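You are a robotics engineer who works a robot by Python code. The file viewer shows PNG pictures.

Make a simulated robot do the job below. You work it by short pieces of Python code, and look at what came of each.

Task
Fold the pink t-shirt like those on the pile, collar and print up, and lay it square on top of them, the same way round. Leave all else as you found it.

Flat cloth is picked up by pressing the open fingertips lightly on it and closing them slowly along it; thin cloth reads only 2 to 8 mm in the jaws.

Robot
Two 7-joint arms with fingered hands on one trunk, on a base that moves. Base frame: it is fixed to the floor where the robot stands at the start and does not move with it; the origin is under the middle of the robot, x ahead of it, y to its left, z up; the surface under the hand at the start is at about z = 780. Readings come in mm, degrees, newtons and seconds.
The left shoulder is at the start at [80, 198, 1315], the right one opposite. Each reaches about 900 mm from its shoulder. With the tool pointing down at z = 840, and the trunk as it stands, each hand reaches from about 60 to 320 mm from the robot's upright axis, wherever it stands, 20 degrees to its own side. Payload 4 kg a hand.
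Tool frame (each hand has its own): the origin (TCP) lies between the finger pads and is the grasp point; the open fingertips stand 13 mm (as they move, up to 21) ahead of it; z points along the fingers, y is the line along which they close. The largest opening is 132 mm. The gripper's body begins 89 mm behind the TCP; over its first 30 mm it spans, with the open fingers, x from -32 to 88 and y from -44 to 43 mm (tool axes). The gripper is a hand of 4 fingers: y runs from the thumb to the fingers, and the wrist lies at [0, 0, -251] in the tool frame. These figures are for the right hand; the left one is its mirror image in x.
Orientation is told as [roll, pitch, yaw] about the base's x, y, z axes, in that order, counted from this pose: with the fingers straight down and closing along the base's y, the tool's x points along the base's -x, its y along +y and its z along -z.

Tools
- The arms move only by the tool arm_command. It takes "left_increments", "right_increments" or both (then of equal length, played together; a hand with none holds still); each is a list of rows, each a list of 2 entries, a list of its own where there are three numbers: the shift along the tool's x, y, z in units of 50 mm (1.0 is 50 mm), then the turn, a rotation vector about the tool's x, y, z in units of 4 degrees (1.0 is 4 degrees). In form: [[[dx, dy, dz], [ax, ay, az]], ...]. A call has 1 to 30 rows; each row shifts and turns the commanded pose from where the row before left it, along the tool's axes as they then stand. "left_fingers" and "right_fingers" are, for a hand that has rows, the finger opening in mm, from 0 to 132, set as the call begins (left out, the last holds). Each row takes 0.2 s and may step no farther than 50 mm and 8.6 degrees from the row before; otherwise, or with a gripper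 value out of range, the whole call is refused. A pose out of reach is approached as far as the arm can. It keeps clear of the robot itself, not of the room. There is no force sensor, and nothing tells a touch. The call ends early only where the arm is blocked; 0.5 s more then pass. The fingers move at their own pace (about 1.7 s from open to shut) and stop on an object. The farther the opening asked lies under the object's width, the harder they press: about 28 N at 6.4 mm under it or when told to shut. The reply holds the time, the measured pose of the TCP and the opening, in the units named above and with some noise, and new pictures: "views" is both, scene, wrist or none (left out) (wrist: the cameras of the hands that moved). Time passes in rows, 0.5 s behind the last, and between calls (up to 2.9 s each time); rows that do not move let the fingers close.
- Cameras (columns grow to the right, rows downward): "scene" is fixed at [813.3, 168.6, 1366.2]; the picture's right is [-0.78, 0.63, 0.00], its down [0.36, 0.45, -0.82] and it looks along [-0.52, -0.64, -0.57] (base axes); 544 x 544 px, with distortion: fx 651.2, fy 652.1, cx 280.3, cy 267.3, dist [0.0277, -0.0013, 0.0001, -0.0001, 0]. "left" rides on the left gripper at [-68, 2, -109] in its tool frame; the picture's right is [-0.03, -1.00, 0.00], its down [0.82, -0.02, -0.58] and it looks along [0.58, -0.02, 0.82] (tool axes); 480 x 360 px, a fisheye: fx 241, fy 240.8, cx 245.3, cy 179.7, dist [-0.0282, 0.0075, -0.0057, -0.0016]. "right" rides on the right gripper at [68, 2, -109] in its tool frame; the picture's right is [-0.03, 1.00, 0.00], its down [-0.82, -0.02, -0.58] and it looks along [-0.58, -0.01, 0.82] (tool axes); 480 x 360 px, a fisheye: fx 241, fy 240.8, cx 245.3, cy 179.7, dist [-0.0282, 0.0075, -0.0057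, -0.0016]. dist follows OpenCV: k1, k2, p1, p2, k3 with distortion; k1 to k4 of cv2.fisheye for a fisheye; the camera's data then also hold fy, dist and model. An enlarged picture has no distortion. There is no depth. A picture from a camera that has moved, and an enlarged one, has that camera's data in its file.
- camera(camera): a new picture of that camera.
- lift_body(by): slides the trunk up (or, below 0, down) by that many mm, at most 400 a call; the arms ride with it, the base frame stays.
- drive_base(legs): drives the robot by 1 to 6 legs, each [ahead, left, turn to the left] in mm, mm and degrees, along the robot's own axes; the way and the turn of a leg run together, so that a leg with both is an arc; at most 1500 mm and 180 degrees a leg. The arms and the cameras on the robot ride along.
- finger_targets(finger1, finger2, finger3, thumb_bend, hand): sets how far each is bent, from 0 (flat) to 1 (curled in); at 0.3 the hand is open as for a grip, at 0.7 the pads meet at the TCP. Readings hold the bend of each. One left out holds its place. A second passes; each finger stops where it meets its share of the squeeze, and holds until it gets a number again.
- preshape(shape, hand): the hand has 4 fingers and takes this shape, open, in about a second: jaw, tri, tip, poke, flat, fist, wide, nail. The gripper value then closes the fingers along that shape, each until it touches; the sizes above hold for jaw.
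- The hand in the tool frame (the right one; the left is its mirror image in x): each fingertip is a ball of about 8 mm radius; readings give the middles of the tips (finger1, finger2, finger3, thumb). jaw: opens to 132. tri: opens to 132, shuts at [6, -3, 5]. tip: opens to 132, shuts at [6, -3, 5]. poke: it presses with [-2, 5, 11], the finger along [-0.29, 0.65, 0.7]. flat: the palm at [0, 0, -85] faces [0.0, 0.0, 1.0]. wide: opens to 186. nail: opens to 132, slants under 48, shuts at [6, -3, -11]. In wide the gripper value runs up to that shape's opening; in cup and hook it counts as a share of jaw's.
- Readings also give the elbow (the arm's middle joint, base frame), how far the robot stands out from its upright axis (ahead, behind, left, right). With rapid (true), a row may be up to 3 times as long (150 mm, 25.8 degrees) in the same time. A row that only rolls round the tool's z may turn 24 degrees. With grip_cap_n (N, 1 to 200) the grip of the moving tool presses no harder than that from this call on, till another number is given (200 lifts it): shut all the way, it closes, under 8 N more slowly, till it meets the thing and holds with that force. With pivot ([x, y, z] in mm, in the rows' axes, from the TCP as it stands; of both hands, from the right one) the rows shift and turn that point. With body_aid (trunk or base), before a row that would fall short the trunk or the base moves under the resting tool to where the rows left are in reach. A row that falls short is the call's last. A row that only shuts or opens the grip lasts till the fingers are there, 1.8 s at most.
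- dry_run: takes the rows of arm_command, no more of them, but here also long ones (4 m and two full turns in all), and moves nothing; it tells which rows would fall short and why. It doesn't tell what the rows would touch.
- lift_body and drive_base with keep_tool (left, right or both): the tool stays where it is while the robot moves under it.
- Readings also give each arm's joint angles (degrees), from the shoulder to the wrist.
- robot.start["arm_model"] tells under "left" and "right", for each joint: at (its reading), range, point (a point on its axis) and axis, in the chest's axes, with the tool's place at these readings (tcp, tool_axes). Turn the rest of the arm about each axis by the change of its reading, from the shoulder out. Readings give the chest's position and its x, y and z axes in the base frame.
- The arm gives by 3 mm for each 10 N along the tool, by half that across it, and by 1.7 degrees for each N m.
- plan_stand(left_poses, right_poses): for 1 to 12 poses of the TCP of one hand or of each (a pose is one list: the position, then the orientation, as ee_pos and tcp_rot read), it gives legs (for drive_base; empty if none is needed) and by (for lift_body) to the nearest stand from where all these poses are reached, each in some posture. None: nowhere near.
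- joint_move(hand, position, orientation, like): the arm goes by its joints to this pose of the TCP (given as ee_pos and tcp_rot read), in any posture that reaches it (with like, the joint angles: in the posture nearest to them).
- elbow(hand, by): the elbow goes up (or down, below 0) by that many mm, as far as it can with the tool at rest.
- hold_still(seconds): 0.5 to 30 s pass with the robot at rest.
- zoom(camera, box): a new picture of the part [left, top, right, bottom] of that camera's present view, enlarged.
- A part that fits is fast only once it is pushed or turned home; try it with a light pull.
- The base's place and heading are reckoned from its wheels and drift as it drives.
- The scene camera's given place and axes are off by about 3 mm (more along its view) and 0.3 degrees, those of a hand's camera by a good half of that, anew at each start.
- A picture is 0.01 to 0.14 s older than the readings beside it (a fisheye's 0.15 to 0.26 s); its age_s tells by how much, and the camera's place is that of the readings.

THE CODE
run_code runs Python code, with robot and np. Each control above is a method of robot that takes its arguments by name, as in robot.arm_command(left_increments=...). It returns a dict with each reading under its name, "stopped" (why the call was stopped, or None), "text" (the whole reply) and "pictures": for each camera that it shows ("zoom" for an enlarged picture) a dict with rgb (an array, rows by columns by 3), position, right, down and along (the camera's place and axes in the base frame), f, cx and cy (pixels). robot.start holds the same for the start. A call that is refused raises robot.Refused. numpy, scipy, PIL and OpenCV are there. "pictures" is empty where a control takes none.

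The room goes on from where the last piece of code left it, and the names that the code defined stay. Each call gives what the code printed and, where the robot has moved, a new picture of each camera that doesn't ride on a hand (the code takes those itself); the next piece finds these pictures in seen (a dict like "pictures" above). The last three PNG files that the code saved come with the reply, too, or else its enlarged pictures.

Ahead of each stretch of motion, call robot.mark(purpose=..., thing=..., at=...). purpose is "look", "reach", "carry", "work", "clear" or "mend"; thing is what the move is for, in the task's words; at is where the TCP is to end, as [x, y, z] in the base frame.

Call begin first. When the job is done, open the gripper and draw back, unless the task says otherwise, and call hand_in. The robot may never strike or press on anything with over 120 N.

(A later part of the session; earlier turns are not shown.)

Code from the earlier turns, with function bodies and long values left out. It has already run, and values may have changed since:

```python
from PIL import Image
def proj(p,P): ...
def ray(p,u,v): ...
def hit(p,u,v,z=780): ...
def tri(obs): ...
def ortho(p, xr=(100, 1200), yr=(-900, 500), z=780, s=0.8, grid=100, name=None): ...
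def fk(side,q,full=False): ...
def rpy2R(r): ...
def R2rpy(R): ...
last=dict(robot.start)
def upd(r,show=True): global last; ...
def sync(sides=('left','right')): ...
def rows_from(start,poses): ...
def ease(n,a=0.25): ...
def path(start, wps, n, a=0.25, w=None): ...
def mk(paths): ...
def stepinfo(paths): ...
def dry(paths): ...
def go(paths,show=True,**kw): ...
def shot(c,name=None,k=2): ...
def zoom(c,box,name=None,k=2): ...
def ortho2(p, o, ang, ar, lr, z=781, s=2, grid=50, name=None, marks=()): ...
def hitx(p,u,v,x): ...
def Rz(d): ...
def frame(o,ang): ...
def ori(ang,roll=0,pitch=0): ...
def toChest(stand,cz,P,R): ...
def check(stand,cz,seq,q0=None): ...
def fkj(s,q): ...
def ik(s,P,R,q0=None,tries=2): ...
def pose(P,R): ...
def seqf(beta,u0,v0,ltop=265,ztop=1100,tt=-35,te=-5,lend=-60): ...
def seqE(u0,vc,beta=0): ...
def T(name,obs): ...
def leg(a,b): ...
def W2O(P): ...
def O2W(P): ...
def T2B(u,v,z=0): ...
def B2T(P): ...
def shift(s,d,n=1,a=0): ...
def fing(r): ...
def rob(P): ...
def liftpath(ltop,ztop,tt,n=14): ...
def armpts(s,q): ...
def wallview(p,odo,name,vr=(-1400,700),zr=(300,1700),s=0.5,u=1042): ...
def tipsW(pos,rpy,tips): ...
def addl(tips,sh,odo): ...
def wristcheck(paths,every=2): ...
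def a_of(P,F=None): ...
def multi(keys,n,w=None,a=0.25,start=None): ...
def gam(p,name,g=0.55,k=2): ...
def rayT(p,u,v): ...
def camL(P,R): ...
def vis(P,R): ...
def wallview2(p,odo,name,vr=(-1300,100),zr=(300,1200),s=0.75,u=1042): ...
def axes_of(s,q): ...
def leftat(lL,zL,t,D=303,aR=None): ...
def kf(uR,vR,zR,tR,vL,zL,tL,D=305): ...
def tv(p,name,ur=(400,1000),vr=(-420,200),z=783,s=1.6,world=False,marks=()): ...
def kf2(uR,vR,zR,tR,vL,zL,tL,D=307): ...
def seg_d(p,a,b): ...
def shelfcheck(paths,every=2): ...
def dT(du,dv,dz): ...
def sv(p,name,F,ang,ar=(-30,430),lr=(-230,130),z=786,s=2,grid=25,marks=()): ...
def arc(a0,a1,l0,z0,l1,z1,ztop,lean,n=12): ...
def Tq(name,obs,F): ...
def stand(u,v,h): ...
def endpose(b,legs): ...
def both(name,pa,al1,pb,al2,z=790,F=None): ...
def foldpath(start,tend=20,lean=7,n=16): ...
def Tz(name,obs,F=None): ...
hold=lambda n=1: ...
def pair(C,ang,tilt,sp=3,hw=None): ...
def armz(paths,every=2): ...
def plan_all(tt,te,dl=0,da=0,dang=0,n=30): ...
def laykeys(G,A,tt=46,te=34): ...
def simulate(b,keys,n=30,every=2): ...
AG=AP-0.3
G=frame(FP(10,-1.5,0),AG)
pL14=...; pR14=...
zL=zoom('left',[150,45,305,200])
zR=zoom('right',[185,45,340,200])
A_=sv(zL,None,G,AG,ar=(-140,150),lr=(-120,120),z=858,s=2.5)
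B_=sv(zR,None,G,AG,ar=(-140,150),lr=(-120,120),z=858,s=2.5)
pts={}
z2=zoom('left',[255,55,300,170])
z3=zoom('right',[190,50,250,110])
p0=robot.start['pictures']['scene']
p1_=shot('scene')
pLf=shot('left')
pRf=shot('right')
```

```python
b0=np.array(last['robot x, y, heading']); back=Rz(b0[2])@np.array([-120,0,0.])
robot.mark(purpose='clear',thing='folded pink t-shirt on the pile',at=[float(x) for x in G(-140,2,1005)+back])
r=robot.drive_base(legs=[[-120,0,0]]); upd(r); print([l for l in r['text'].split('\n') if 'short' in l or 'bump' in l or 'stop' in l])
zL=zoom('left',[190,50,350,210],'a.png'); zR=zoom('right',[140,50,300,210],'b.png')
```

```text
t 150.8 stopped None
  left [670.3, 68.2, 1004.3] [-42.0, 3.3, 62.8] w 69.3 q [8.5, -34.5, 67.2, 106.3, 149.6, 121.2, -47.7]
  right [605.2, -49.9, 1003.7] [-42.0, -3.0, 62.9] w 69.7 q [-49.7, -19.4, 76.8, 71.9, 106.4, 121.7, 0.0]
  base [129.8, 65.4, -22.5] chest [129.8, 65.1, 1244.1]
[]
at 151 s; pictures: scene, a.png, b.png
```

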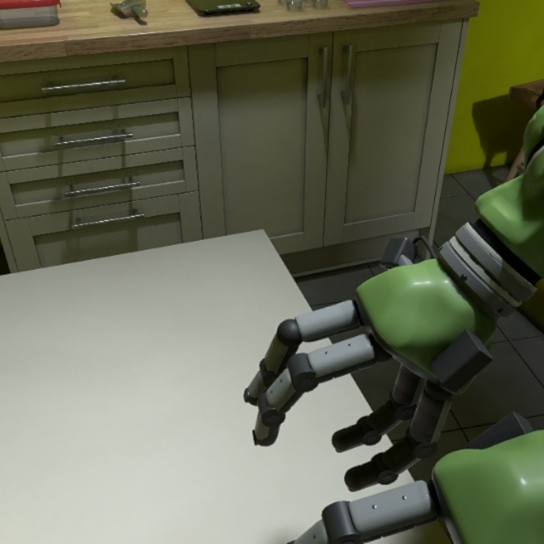

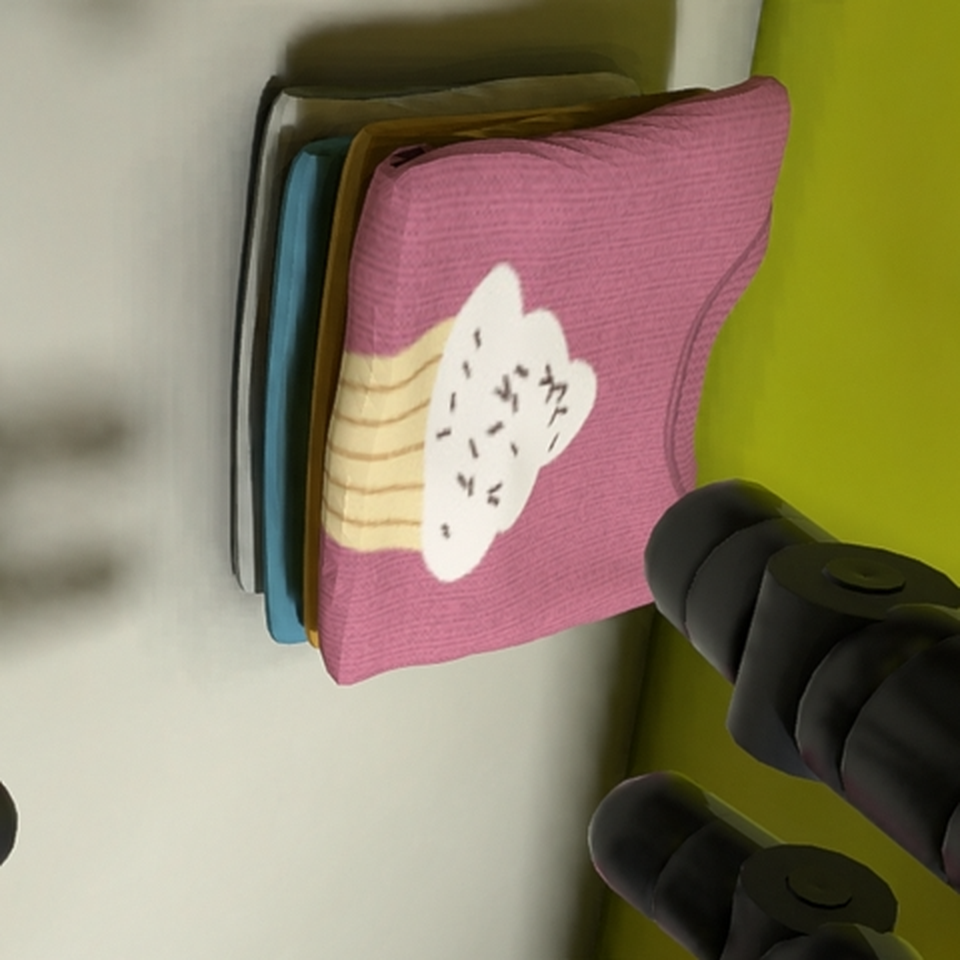

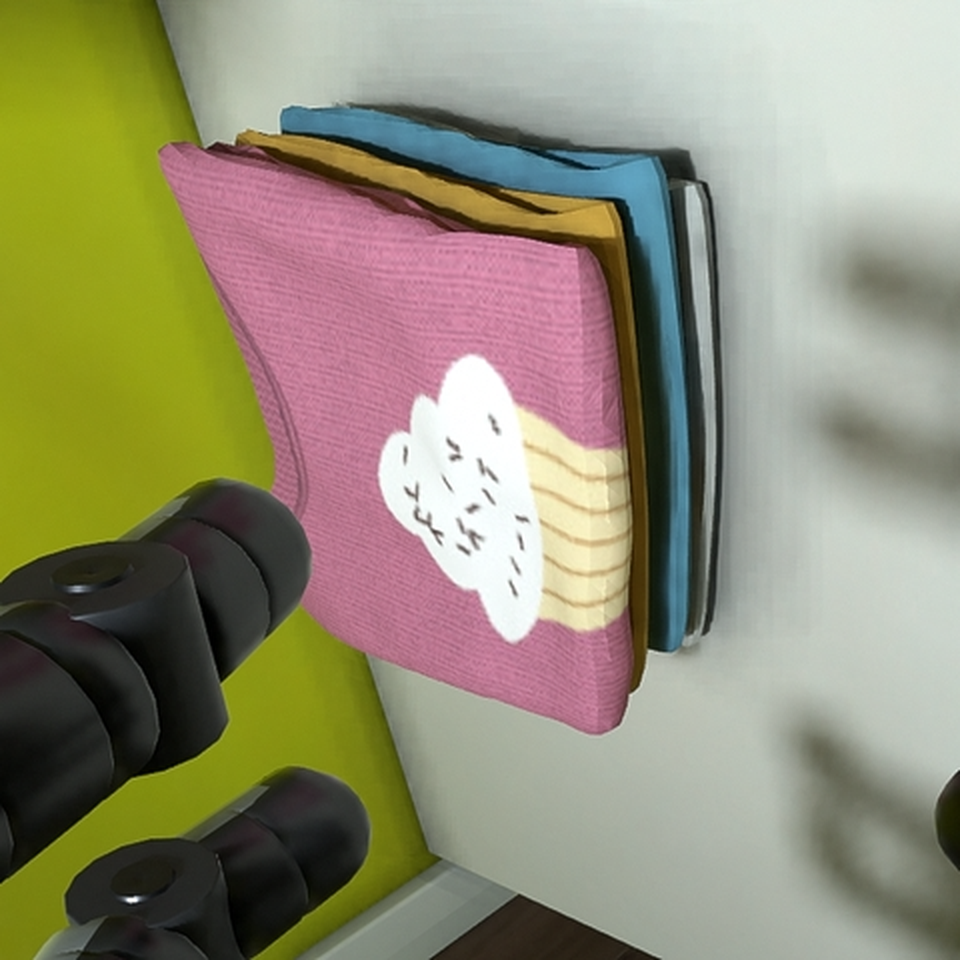

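Request:
hand_in()

```text
Handed in.
```

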